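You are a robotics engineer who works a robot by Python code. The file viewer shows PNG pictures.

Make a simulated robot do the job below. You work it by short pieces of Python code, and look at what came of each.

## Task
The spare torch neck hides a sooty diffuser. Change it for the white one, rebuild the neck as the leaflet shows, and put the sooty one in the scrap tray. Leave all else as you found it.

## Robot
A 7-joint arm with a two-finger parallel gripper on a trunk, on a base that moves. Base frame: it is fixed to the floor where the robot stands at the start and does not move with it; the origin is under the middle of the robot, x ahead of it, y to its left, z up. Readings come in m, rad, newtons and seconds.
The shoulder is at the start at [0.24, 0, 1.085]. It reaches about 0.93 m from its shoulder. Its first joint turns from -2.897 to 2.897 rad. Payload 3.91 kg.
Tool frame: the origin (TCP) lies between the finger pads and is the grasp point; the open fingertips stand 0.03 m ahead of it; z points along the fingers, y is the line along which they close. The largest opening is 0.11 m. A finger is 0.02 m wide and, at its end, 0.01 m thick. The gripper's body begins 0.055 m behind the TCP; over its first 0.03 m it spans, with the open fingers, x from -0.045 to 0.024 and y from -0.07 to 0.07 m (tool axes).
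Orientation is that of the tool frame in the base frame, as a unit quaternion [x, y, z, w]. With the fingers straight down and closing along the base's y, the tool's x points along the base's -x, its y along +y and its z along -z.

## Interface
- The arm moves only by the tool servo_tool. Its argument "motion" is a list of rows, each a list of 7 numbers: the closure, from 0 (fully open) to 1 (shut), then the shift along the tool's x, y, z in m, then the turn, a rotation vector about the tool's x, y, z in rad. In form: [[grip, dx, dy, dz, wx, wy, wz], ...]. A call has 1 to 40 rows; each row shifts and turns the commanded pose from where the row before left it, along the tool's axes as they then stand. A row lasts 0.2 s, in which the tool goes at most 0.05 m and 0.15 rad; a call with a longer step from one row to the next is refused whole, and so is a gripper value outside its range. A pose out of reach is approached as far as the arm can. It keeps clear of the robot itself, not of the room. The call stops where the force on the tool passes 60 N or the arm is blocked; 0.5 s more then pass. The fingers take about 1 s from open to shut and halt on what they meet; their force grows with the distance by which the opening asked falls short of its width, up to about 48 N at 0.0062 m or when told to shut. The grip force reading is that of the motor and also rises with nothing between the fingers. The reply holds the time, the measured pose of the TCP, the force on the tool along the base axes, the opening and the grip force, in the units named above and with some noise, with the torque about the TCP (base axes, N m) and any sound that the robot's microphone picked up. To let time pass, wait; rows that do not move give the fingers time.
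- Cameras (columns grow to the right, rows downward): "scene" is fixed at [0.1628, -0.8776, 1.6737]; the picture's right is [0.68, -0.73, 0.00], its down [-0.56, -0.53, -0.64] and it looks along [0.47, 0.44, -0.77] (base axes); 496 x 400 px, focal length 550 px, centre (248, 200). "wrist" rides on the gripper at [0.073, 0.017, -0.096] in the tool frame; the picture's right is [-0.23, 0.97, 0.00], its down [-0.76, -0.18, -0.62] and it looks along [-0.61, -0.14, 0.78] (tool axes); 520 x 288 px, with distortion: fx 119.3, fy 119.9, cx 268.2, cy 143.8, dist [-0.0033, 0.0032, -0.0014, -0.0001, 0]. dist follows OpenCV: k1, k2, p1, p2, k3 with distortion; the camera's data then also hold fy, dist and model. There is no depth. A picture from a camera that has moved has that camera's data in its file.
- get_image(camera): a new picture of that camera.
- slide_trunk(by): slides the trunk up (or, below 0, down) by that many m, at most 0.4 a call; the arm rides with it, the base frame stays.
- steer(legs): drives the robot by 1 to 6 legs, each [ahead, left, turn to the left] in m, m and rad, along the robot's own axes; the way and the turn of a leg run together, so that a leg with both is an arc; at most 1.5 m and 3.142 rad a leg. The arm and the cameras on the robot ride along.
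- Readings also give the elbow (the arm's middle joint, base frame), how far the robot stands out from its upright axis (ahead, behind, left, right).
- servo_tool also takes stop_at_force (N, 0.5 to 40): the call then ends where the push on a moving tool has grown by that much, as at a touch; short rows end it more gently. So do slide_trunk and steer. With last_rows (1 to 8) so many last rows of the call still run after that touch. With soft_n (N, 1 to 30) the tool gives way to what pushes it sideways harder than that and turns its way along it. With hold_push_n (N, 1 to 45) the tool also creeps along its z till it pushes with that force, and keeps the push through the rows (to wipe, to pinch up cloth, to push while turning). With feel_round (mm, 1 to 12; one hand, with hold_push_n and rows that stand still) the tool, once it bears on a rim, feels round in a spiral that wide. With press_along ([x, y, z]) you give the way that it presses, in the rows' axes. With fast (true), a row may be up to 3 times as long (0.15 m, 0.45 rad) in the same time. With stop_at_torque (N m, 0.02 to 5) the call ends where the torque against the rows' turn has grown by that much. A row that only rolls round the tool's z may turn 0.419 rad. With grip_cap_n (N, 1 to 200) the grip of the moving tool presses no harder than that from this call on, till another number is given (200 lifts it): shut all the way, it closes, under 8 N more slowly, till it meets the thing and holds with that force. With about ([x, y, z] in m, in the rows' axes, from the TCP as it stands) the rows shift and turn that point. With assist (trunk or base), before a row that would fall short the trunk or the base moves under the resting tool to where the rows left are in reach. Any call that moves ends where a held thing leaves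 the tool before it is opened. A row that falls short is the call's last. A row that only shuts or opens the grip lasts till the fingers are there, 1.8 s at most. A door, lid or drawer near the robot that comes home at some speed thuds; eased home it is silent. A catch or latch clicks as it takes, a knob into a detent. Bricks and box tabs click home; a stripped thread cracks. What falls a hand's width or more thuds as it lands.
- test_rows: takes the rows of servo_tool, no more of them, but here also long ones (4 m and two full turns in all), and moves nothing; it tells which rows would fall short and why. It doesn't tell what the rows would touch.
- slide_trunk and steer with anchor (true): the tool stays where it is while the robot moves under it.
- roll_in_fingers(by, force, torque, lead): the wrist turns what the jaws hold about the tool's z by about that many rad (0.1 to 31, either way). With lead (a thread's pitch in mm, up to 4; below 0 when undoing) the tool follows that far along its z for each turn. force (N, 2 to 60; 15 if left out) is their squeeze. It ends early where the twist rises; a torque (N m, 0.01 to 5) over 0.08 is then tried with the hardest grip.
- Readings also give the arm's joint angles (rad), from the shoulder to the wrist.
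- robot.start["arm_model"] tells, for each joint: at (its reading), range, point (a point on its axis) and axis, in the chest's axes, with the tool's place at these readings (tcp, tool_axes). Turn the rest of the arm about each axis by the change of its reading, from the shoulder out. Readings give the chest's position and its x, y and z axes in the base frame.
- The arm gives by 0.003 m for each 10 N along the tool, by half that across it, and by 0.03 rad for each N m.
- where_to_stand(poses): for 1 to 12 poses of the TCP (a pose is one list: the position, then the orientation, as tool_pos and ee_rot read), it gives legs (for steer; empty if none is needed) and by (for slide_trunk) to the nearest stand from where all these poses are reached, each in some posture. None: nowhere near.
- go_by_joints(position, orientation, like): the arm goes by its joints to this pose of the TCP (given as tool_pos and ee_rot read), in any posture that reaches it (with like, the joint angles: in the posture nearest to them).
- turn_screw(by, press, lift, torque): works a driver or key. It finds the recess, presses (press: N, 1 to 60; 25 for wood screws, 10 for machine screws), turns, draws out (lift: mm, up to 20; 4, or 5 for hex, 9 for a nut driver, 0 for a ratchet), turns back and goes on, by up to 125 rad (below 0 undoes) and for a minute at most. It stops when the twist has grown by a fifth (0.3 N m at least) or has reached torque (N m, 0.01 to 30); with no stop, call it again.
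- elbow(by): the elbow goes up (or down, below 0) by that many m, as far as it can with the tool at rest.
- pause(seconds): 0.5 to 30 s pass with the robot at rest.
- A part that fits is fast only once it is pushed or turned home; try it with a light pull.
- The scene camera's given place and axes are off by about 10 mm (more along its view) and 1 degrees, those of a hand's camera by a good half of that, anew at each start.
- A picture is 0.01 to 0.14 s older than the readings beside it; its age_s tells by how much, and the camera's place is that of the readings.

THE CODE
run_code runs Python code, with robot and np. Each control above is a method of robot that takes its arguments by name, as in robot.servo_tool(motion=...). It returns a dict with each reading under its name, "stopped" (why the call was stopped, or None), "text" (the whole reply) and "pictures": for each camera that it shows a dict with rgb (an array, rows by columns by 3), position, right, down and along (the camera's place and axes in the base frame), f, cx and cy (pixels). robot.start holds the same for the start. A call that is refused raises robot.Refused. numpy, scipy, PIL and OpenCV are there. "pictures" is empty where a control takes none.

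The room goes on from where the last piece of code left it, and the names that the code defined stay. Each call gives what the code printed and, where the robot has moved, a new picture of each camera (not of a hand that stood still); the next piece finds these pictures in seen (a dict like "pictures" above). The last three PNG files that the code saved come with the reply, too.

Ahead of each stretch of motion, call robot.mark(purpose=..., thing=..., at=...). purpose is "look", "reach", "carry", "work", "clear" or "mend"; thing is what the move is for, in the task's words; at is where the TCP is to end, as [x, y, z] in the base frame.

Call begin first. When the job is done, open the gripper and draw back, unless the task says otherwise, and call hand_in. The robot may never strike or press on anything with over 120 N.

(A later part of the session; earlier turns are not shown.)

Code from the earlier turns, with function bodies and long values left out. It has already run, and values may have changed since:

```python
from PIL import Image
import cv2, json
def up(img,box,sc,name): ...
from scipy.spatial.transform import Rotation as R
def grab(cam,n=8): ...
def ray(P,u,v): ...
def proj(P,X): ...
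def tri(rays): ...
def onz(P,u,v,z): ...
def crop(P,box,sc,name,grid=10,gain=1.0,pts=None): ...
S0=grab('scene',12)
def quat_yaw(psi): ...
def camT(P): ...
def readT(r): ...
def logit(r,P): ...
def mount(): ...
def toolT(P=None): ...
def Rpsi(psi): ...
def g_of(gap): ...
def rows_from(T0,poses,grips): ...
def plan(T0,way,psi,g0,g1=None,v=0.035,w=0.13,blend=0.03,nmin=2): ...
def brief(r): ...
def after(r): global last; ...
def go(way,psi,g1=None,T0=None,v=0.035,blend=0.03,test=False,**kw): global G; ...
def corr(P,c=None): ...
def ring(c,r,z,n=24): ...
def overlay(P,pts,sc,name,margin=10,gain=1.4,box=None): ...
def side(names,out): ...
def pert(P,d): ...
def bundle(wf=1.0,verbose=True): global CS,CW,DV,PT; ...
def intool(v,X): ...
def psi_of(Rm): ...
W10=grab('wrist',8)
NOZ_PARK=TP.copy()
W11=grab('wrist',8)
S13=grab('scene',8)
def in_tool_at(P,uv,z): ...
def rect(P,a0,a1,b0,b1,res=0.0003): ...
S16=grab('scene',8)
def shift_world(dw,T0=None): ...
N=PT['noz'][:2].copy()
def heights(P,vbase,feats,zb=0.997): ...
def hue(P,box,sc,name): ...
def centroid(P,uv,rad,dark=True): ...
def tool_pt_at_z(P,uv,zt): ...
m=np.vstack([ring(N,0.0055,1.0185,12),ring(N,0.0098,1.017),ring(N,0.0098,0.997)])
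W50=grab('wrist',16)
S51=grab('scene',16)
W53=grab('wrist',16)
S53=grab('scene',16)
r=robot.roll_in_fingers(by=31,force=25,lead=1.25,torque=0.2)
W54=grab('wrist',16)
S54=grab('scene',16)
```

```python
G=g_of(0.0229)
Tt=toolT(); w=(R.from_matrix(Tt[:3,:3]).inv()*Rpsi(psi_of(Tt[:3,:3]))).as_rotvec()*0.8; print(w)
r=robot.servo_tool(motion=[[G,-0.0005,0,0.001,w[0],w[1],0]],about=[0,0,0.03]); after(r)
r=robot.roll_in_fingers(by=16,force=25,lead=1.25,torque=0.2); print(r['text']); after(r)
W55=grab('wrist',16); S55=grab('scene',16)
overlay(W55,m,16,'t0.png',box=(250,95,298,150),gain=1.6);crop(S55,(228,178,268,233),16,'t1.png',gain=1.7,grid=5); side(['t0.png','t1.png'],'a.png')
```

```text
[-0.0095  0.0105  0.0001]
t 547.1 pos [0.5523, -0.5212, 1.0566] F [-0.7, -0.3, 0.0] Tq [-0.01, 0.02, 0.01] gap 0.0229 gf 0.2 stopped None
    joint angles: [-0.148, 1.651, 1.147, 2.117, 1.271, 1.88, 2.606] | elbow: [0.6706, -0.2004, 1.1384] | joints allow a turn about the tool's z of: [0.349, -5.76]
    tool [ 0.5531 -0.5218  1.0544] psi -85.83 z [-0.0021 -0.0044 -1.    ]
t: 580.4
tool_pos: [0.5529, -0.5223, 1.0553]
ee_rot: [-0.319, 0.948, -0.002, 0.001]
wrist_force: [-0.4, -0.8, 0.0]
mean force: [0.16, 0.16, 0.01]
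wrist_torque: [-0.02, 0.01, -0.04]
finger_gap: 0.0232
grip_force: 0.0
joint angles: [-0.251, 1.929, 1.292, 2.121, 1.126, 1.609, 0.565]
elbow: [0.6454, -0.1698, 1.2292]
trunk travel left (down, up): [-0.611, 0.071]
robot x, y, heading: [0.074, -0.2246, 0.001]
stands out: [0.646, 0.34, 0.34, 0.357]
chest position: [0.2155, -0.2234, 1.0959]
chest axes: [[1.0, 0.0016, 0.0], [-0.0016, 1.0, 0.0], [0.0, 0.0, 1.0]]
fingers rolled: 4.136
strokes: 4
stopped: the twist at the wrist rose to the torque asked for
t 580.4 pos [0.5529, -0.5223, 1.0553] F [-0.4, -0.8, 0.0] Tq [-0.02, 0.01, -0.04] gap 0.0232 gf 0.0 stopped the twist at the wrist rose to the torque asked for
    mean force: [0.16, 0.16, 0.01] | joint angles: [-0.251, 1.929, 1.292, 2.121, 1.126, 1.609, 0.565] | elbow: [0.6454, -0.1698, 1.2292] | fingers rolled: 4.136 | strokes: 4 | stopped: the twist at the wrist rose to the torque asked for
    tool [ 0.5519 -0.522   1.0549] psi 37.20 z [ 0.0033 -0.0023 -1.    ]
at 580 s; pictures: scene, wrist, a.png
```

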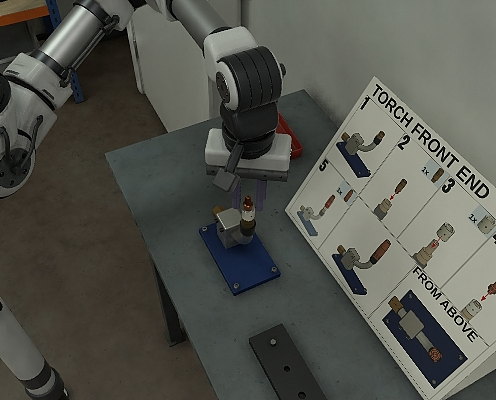

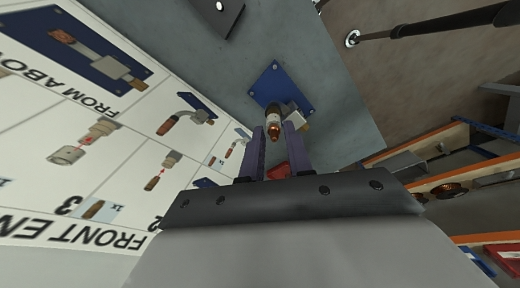

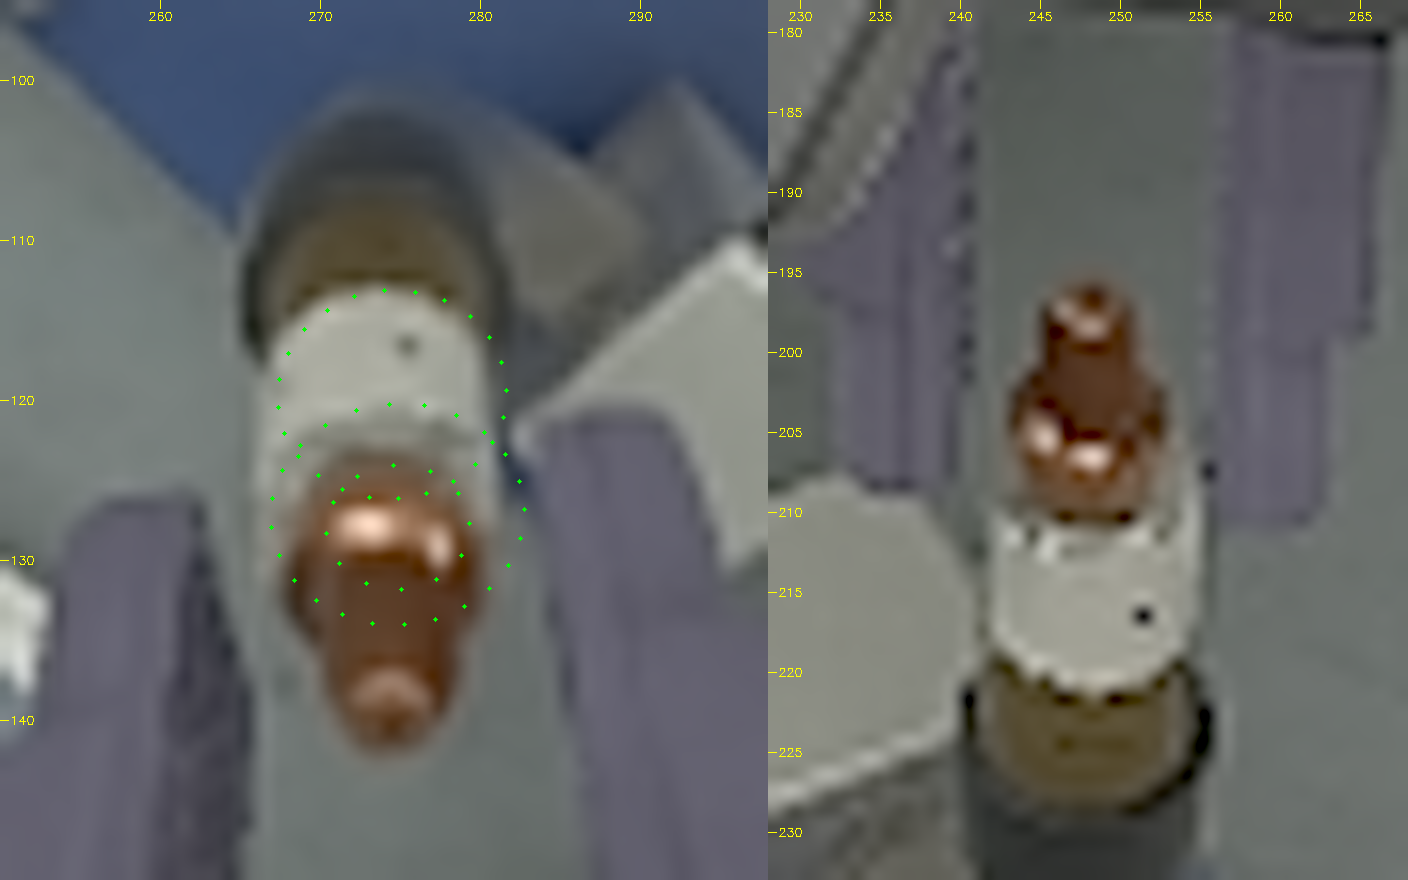

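```python
G=g_of(0.0232)
NZ=onz(corr(W11),267.1,80.2,0.9345); print(NZ,NOZ_PARK[:3,3])
NZ=(NZ[:2]+NOZ_PARK[:2,3])/2
p=toolT()[:3,3]
robot.mark(purpose="reach",thing="nozzle",at=[NZ[0],NZ[1],0.907])
go([[p[0],p[1],1.11],[0.48,-0.665,1.07],[NZ[0],NZ[1],1.025],[NZ[0],NZ[1],0.985]],85,g1=g_of(0.04),blend=0.025)
W56=grab('wrist',16); S56=grab('scene',16)
crop(W56,(245,92,303,147),14,'t0.png',gain=1.6,grid=5); crop(S56,(228,185,268,240),14,'t1.png',gain=1.9,grid=5); side(['t0.png','t1.png'],'a.png')
```

```text
[ 0.4256 -0.7806  0.9345] [ 0.4264 -0.7793  0.9149]
t 583.4 pos [0.4233, -0.7782, 0.9852] F [-0.7, 0.1, -0.4] Tq [0.0, 0.02, 0.0] gap 0.0395 gf 0.0 stopped None
    joint angles: [0.611, 1.89, 1.651, 1.508, 1.248, 1.511, -0.436] | elbow: [0.5756, -0.4469, 1.1995] | joints allow a turn about the tool's z of: [3.491, -2.618]
    tool [ 0.4247 -0.779   0.9842] psi 84.94 z [-0.0009 -0.0043 -1.    ]
at 583 s; pictures: scene, wrist, a.png
```

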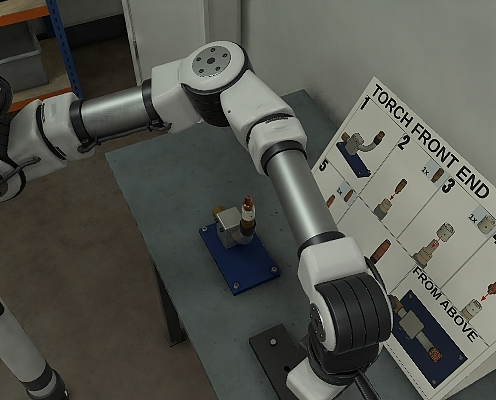

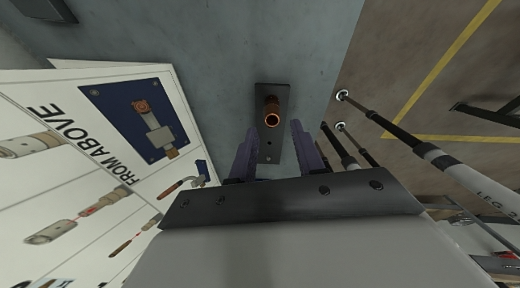

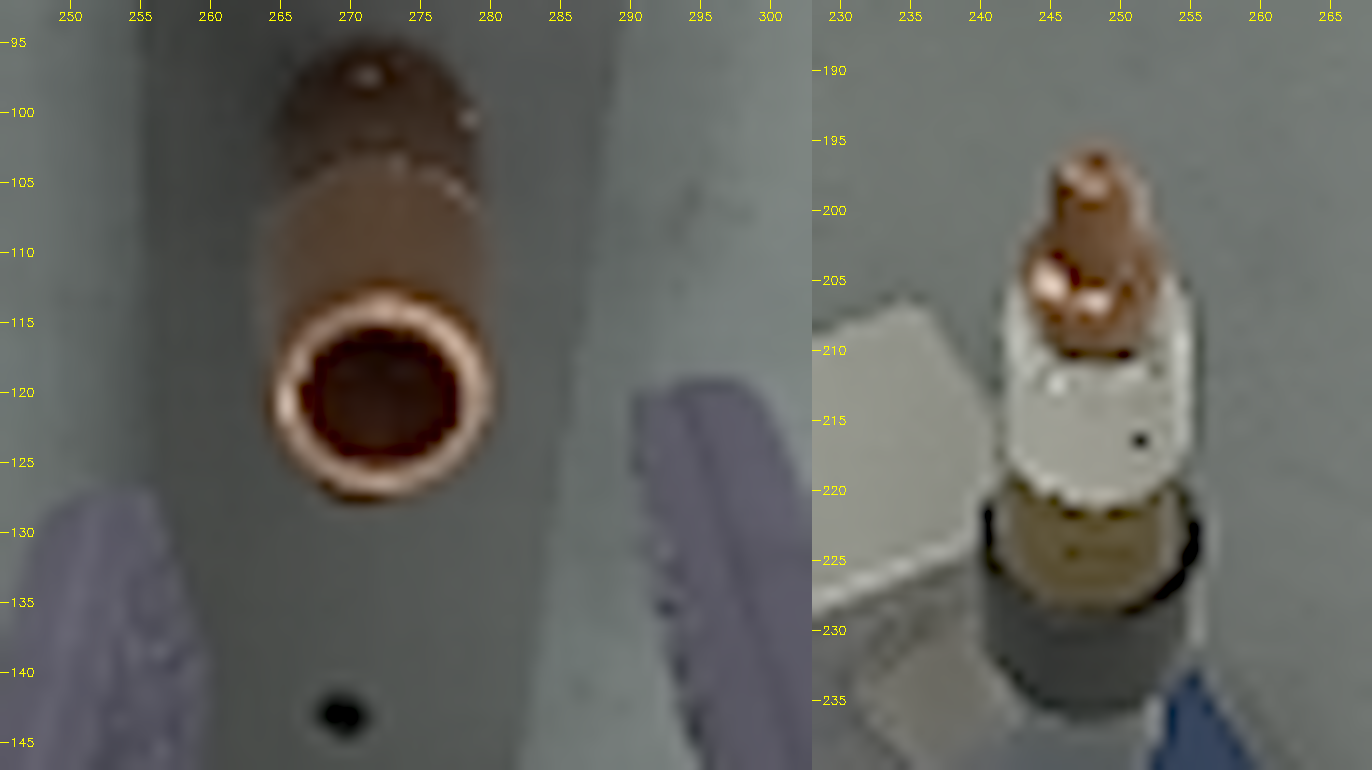

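```python
d=in_tool_at(W56,(272.3,120.3),0.9345); print(d)
Tt=toolT(W56); X=onz(corr(W56),272.3,120.3,0.9345); dv=(X[:2]-Tt[:2,3])*0.8+Tt[:2,3]
go([[dv[0],dv[1],0.965],[dv[0],dv[1],0.9105]],85,g1=g_of(0.035),v=0.018,blend=0.006)
W57=grab('wrist',12)
crop(W57,(250,105,300,185),11,'t0.png',gain=1.6,grid=5);crop(W10,(250,105,300,185),11,'t1.png',gain=1.6,grid=5); side(['t0.png','t1.png'],'a.png')
```

```text
[ 0.0036 -0.0009  0.0497]
t 585.2 pos [0.4264, -0.7821, 0.9112] F [0.0, 0.2, -0.5] Tq [-0.02, -0.01, -0.02] gap 0.0354 gf 0.0 stopped None
    joint angles: [0.63, 1.794, 1.74, 1.515, 1.332, 1.422, -0.447] | elbow: [0.5782, -0.4605, 1.1636] | joints allow a turn about the tool's z of: [3.316, -2.618]
    tool [ 0.4263 -0.7825  0.9109] psi 84.89 z [ 0.0001  0.0048 -1.    ]
at 585 s; pictures: scene, wrist, a.png
```

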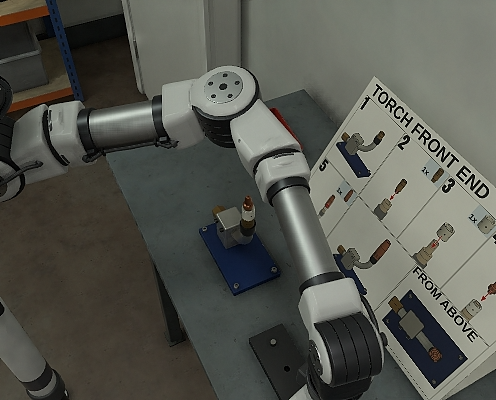

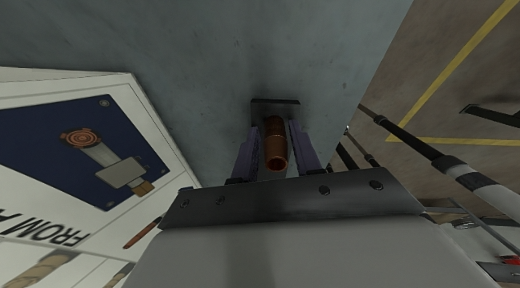

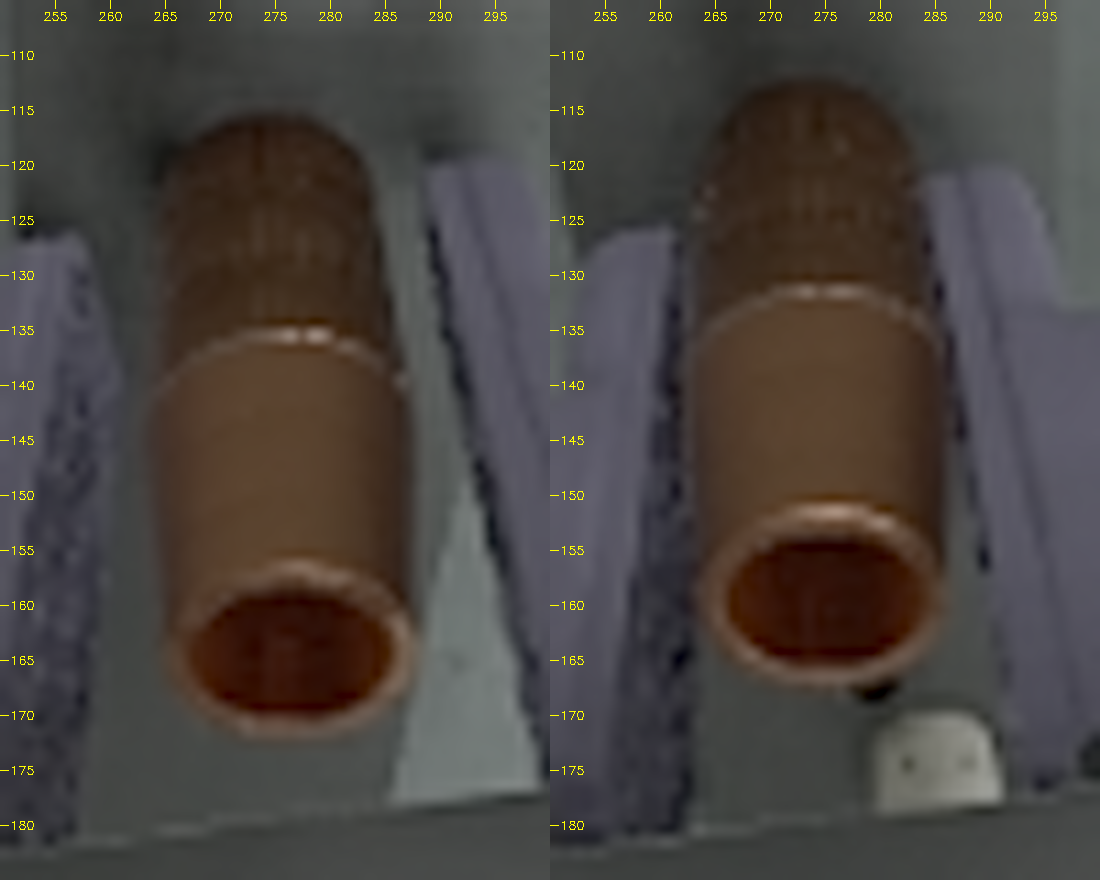

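```python
d=in_tool_at(W57,(276.3,164.2),0.9345); print(d, in_tool_at(W10,(274.7,159.3),0.9345))
g=g_of(0.033)
r=robot.servo_tool(motion=[[g,-0.0013,0.001,0,0,0,0],[g,0,0,0,0,0,0],[1,0,0,0,0,0,0],[1,0,0,0,0,0,0],[1,0,0,0,0,0,0]],grip_cap_n=200); G=1.0; after(r)
W58=grab('wrist',12); NOZ_GRIP=toolT()
p=NOZ_GRIP[:3,3]
if 0.023<r['finger_gap']<0.027:
    robot.mark(purpose="carry",thing="nozzle: over the contact tip",at=[N[0],N[1],1.025])
    go([[p[0],p[1],0.99],[0.50,-0.625,1.125],[N[0]-0.003,N[1]-0.005,1.125],[N[0],N[1],1.108]],85,blend=0.04)
W59=grab('wrist',16); S59=grab('scene',16)
m2=np.vstack([ring(N,0.002,1.043,8),ring(N,0.0098,0.997),ring(N,0.0125,0.977)])
crop(W58,(250,90,300,180),10,'t0.png',gain=1.6,grid=5);overlay(W59,m2,10,'t1.png',box=(250,90,300,180),gain=1.6); crop(S59,(228,165,268,240),12,'t2.png',gain=1.7,grid=5); side(['t0.png','t1.png','t2.png'],'a.png')
```

```text
[ 0.0006  0.0011 -0.0236] [ 0.0024  0.0002 -0.0195]
t 586.6 pos [0.4252, -0.7796, 0.9113] F [0.4, 0.5, 0.5] Tq [0.0, 0.01, 0.02] gap 0.0254 gf 48.6 stopped None
    mean force: [-0.01, -0.21, 0.08] | joint angles: [0.625, 1.796, 1.74, 1.525, 1.332, 1.421, -0.452] | elbow: [0.5797, -0.457, 1.1639] | joints allow a turn about the tool's z of: [3.491, -2.618]
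    tool [ 0.4253 -0.7802  0.9111] psi 84.90 z [-0.0007  0.0043 -1.    ]
t 589.8 pos [0.5506, -0.5195, 1.1092] F [0.4, 0.3, -0.6] Tq [0.03, 0.0, -0.01] gap 0.0254 gf 47.9 stopped None
    joint angles: [-0.22, 1.934, 1.147, 2.021, 1.051, 1.768, -0.271] | elbow: [0.6466, -0.1804, 1.2301] | joints allow a turn about the tool's z of: [3.316, -2.793]
    tool [ 0.5513 -0.5199  1.1084] psi 84.92 z [-0.0016  0.0052 -1.    ]
at 590 s; pictures: scene, wrist, a.png
```

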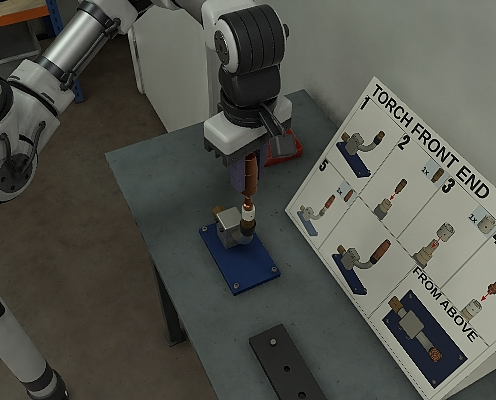

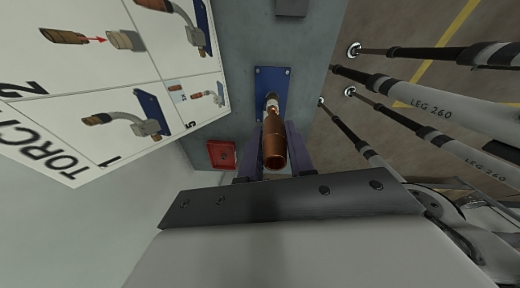

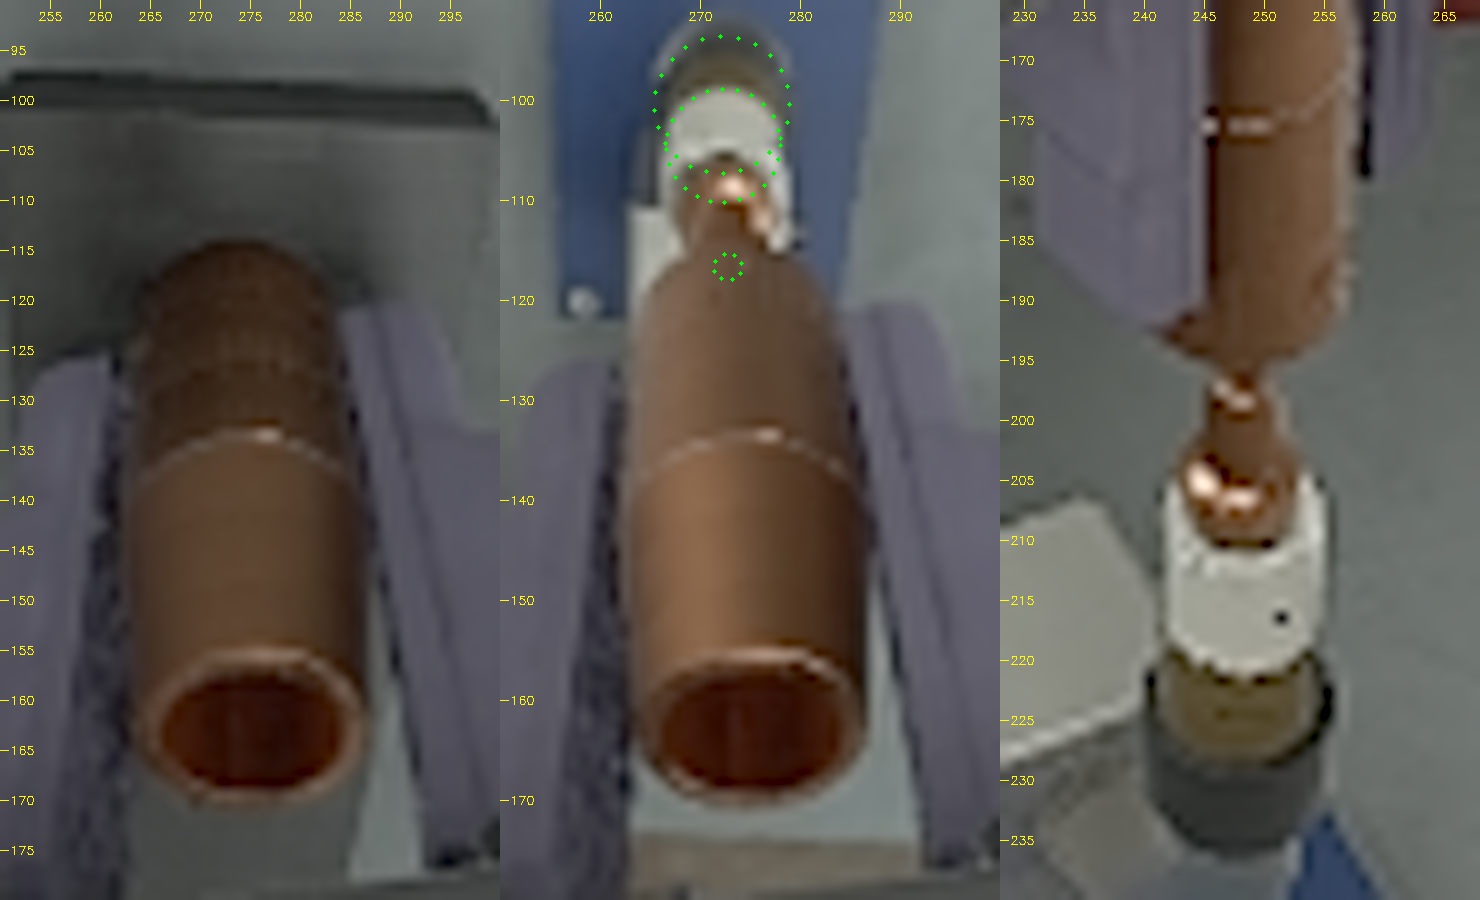

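```python
robot.mark(purpose="carry",thing="nozzle: down over tip and diffuser",at=[N[0],N[1],1.025])
r=robot.servo_tool(motion=[[1,0,0,0.005,0,0,0]]*7+[[1,0,0,0.003,0,0,0]],stop_at_force=3); after(r)
W60=grab('wrist',16); S60=grab('scene',16)
overlay(W60,m2,14,'t1.png',box=(250,90,300,150),gain=1.6); crop(S60,(228,180,268,240),14,'t2.png',gain=1.7,grid=5); side(['t1.png','t2.png'],'a.png')
```

```text
t 591.9 pos [0.5508, -0.5209, 1.0693] F [0.1, 0.3, -1.2] Tq [0.01, 0.03, -0.02] gap 0.0254 gf 47.7 stopped None
    joint angles: [-0.225, 1.89, 1.215, 2.084, 1.114, 1.709, -0.286] | elbow: [0.6533, -0.1793, 1.21] | joints allow a turn about the tool's z of: [3.316, -2.793]
    tool [ 0.5508 -0.5209  1.0706] psi 85.03 z [ 0.0003  0.0054 -1.    ]
at 592 s; pictures: scene, wrist, a.png
```

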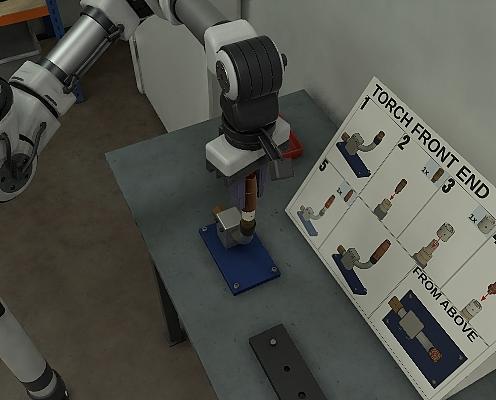

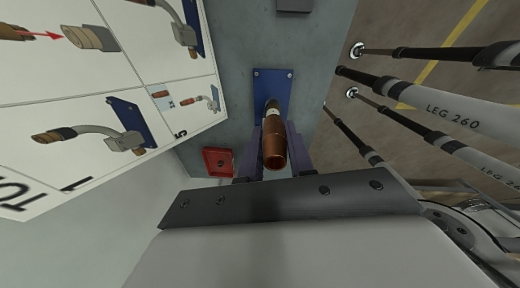

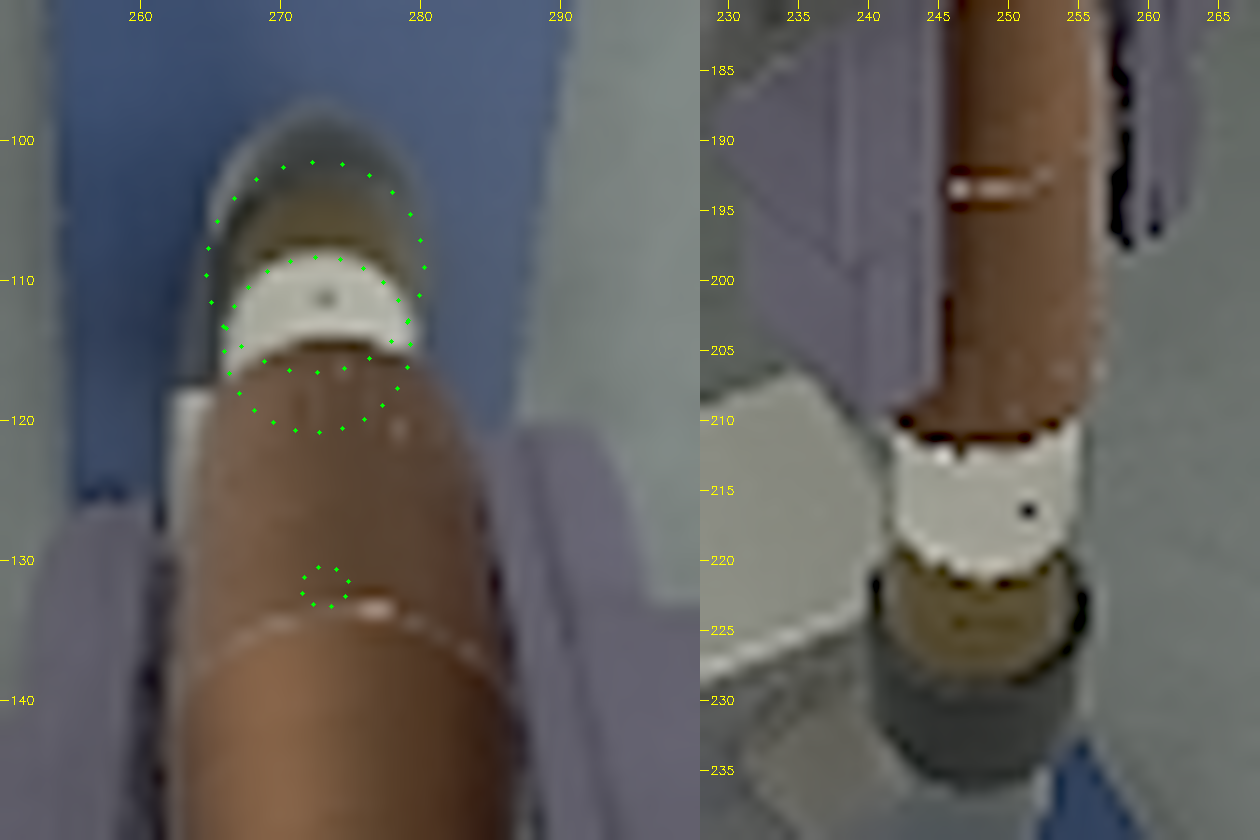

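```python
nb=tool_pt_at_z(W60,(273.9,114.1),0.0485)-np.array([0.0127,0,0]); dn=in_tool_at(W60,(272.9,108.0),0.997)-np.array([0.0098,0,0]); print(nb,dn)
rows=[[1]+shift_world([0.0006,0.0006,-0.001])+[0,0,0]]+[[1,0,0,0.002,0,0,0]]*4+[[1,0,0,0.004,0,0,0]]*10
r=robot.servo_tool(motion=rows,stop_at_force=4); after(r)
W61=grab('wrist',16); S61=grab('scene',16)
overlay(W61,m2,14,'t1.png',box=(250,90,300,150),gain=1.6); crop(S61,(228,180,268,240),14,'t2.png',gain=1.7,grid=5); side(['t1.png','t2.png'],'a.png')
```

```text
[-0.0006  0.0028  0.0485] [0.0004 0.0016 0.0735]
t 595.5 pos [0.5508, -0.5207, 1.0276] F [-1.7, -0.6, -3.8] Tq [-0.05, -0.04, 0.0] gap 0.0254 gf 47.8 stopped stopped in row 15: the force on the tool changed by as much as was asked; the commanded pose now lies on the row's line, as far along as the tool got
    joint angles: [-0.23, 1.845, 1.299, 2.142, 1.19, 1.646, -0.302] | elbow: [0.6589, -0.1767, 1.194] | joints allow a turn about the tool's z of: [3.316, -2.793] | heard: snap | stopped in row 15: the force on the tool changed by as much as was asked; the commanded pose now lies on the row's line, as far along as the tool got
    tool [ 0.5509 -0.5193  1.0265] psi 84.97 z [-0.0004  0.0038 -1.    ]
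at 596 s; pictures: scene, wrist, a.png
```

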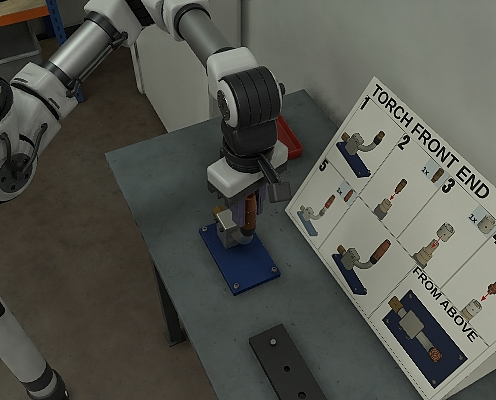

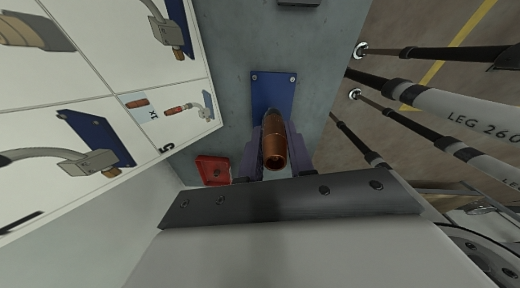

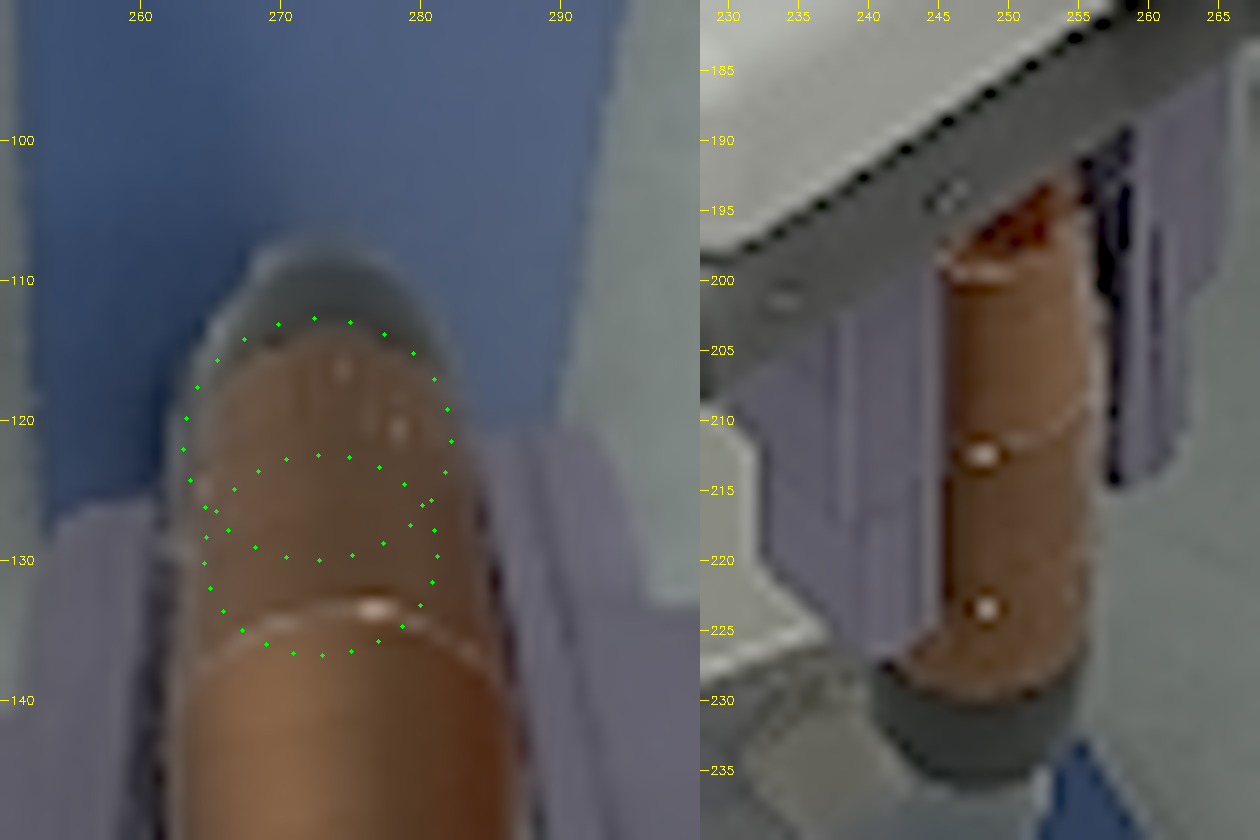

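```python
robot.mark(purpose="work",thing="nozzle: press it home",at=[N[0],N[1],1.026])
r=robot.servo_tool(motion=[[1,0,0,0.002,0,0,0],[1,0,0,0.002,0,0,0],[1,0,0,0,0,0,0],[1,0,0,0,0,0,0]]); after(r)
robot.mark(purpose="clear",thing="nozzle",at=[0.47,-0.45,1.19])
G=g_of(0.045)
r=robot.servo_tool(motion=[[1,0,0,-0.0025,0,0,0],[G,0,0,0,0,0,0]]); after(r)
p=toolT()[:3,3]
go([[p[0],p[1],1.135],[0.47,-0.44,1.19]],50,g1=0.0,v=0.03,blend=0.035)
W62=grab('wrist',16); S62=grab('scene',20)
crop(S0,(215,180,275,250),11,'t0.png',gain=1.6,grid=5); crop(S62,(215,180,275,250),11,'t1.png',gain=1.6,grid=5); side(['t0.png','t1.png'],'a.png')
crop(S62,(225,95,315,175),8,'t0.png',gain=1.6); crop(S62,(240,315,340,400),8,'t1.png',gain=1.6); side(['t0.png','t1.png'],'b.png')
Image.fromarray(cv2.resize(W62['rgb'],None,fx=3,fy=3,interpolation=cv2.INTER_CUBIC)).save('c.png')
```

```text
t 596.4 pos [0.5508, -0.5207, 1.0276] F [0.1, 1.3, 7.1] Tq [0.03, 0.0, 0.01] gap 0.0254 gf 48.0 stopped None
    mean force: [-0.02, 0.82, 6.83] | joint angles: [-0.23, 1.845, 1.3, 2.142, 1.192, 1.646, -0.302] | elbow: [0.6589, -0.1767, 1.194] | joints allow a turn about the tool's z of: [3.316, -2.793]
    tool [ 0.5509 -0.5192  1.0264] psi 84.98 z [ 0.      0.0035 -1.    ]
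t 597.3 pos [0.5514, -0.5208, 1.0264] F [0.4, 0.4, 0.2] Tq [0.01, -0.04, -0.01] gap 0.0452 gf 0.1 stopped None
    joint angles: [-0.232, 1.845, 1.299, 2.147, 1.192, 1.644, -0.304] | elbow: [0.6579, -0.1777, 1.1926] | joints allow a turn about the tool's z of: [3.316, -2.793]
    tool [ 0.5516 -0.5198  1.0271] psi 84.88 z [ 0.0005  0.0034 -1.    ]
t 599.7 pos [0.4693, -0.4394, 1.188] F [0.6, -0.7, 0.2] Tq [0.0, 0.0, -0.01] gap 0.1099 gf 0.0 stopped None
    joint angles: [-0.281, 1.937, 0.773, 2.15, 0.78, 1.936, 0.087] | elbow: [0.6368, -0.1532, 1.2391] | joints allow a turn about the tool's z of: [2.967, -3.316]
    tool [ 0.4692 -0.4392  1.1882] psi 50.18 z [ 0.0014 -0.0083 -1.    ]
at 600 s; pictures: scene, wrist, a.png, b.png, c.png
```

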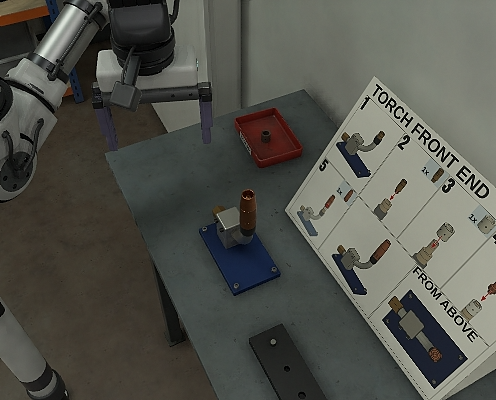

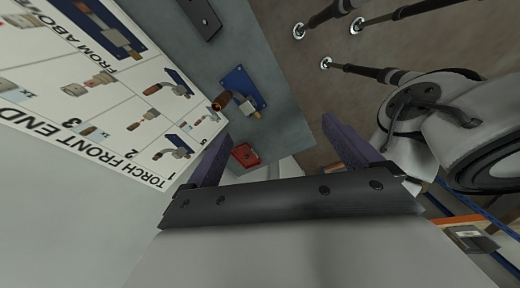

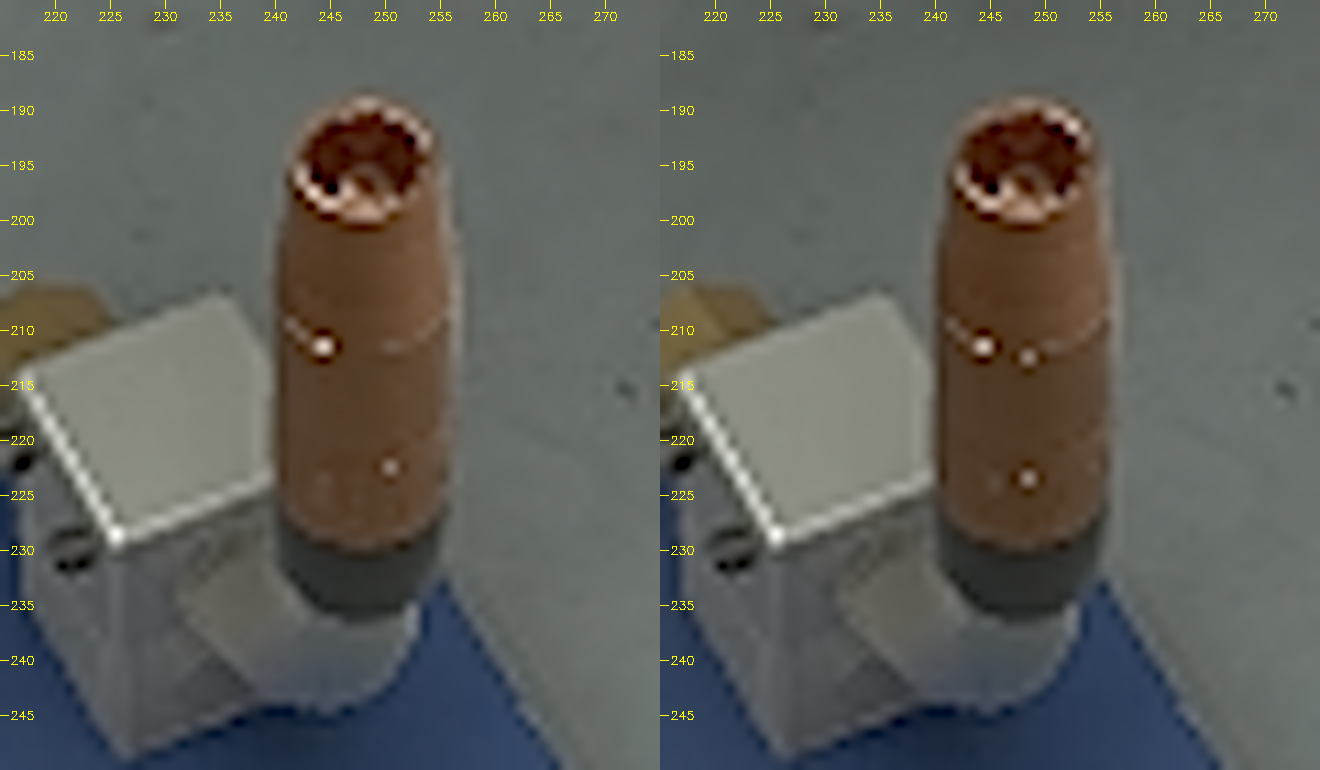

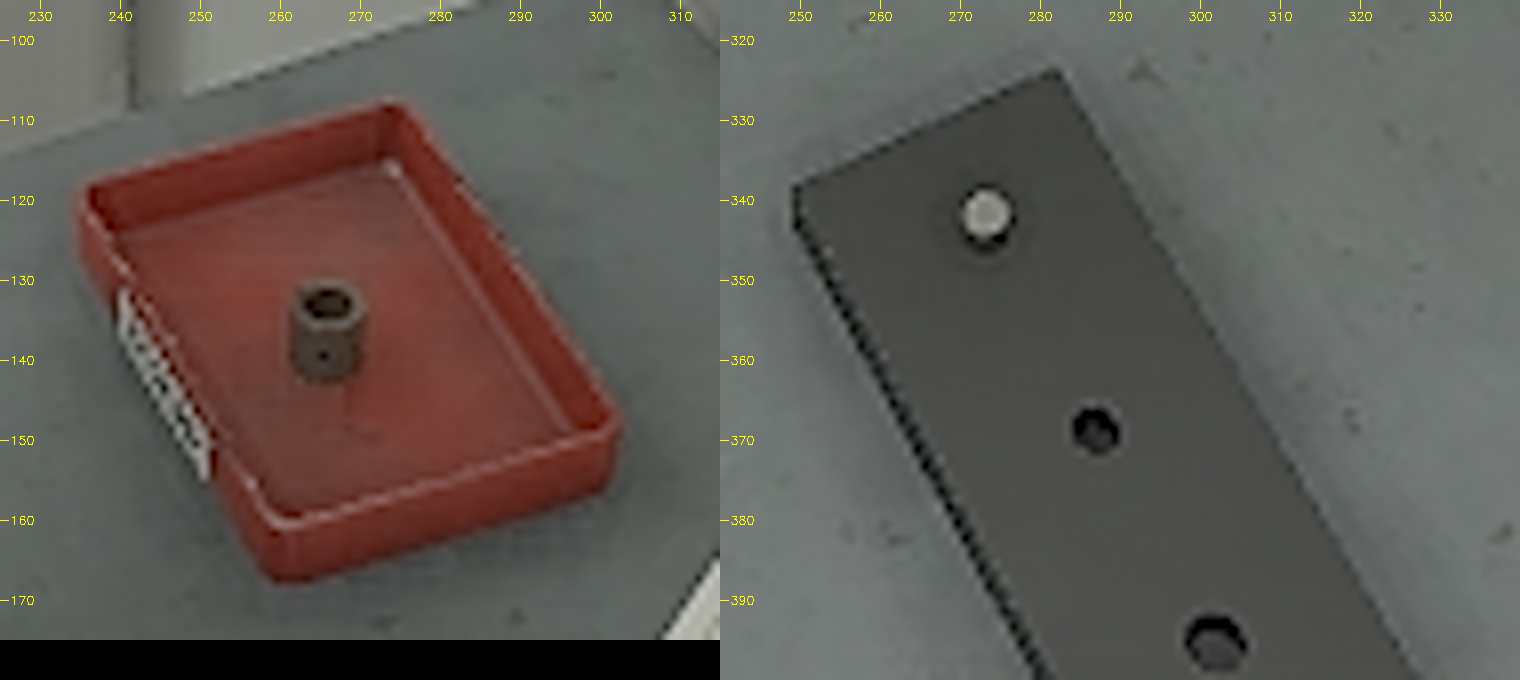

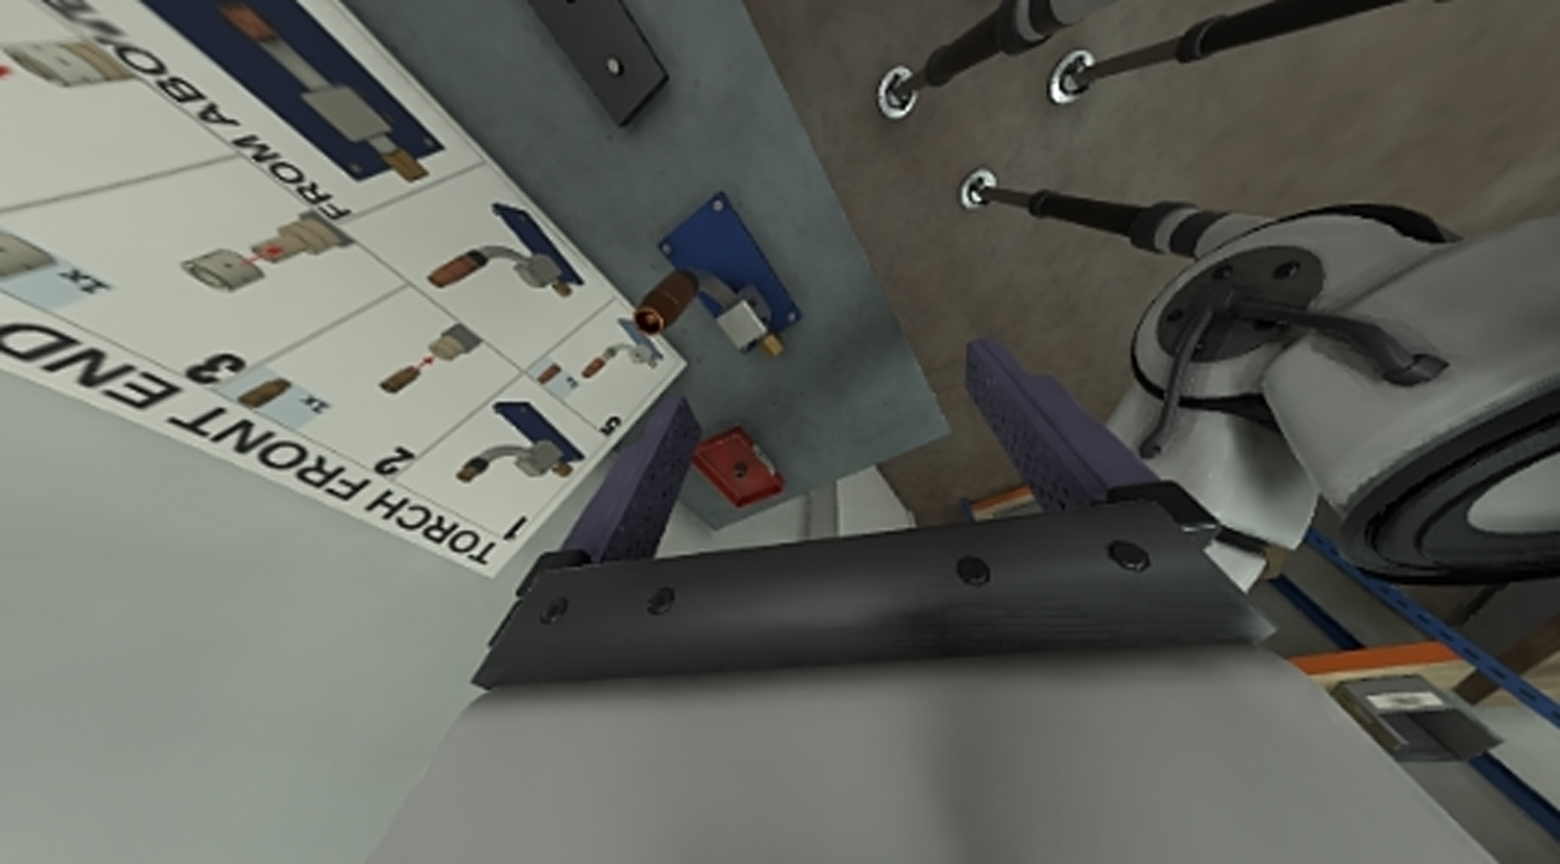

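Request:
hand_in()

```text
Handed in.
```

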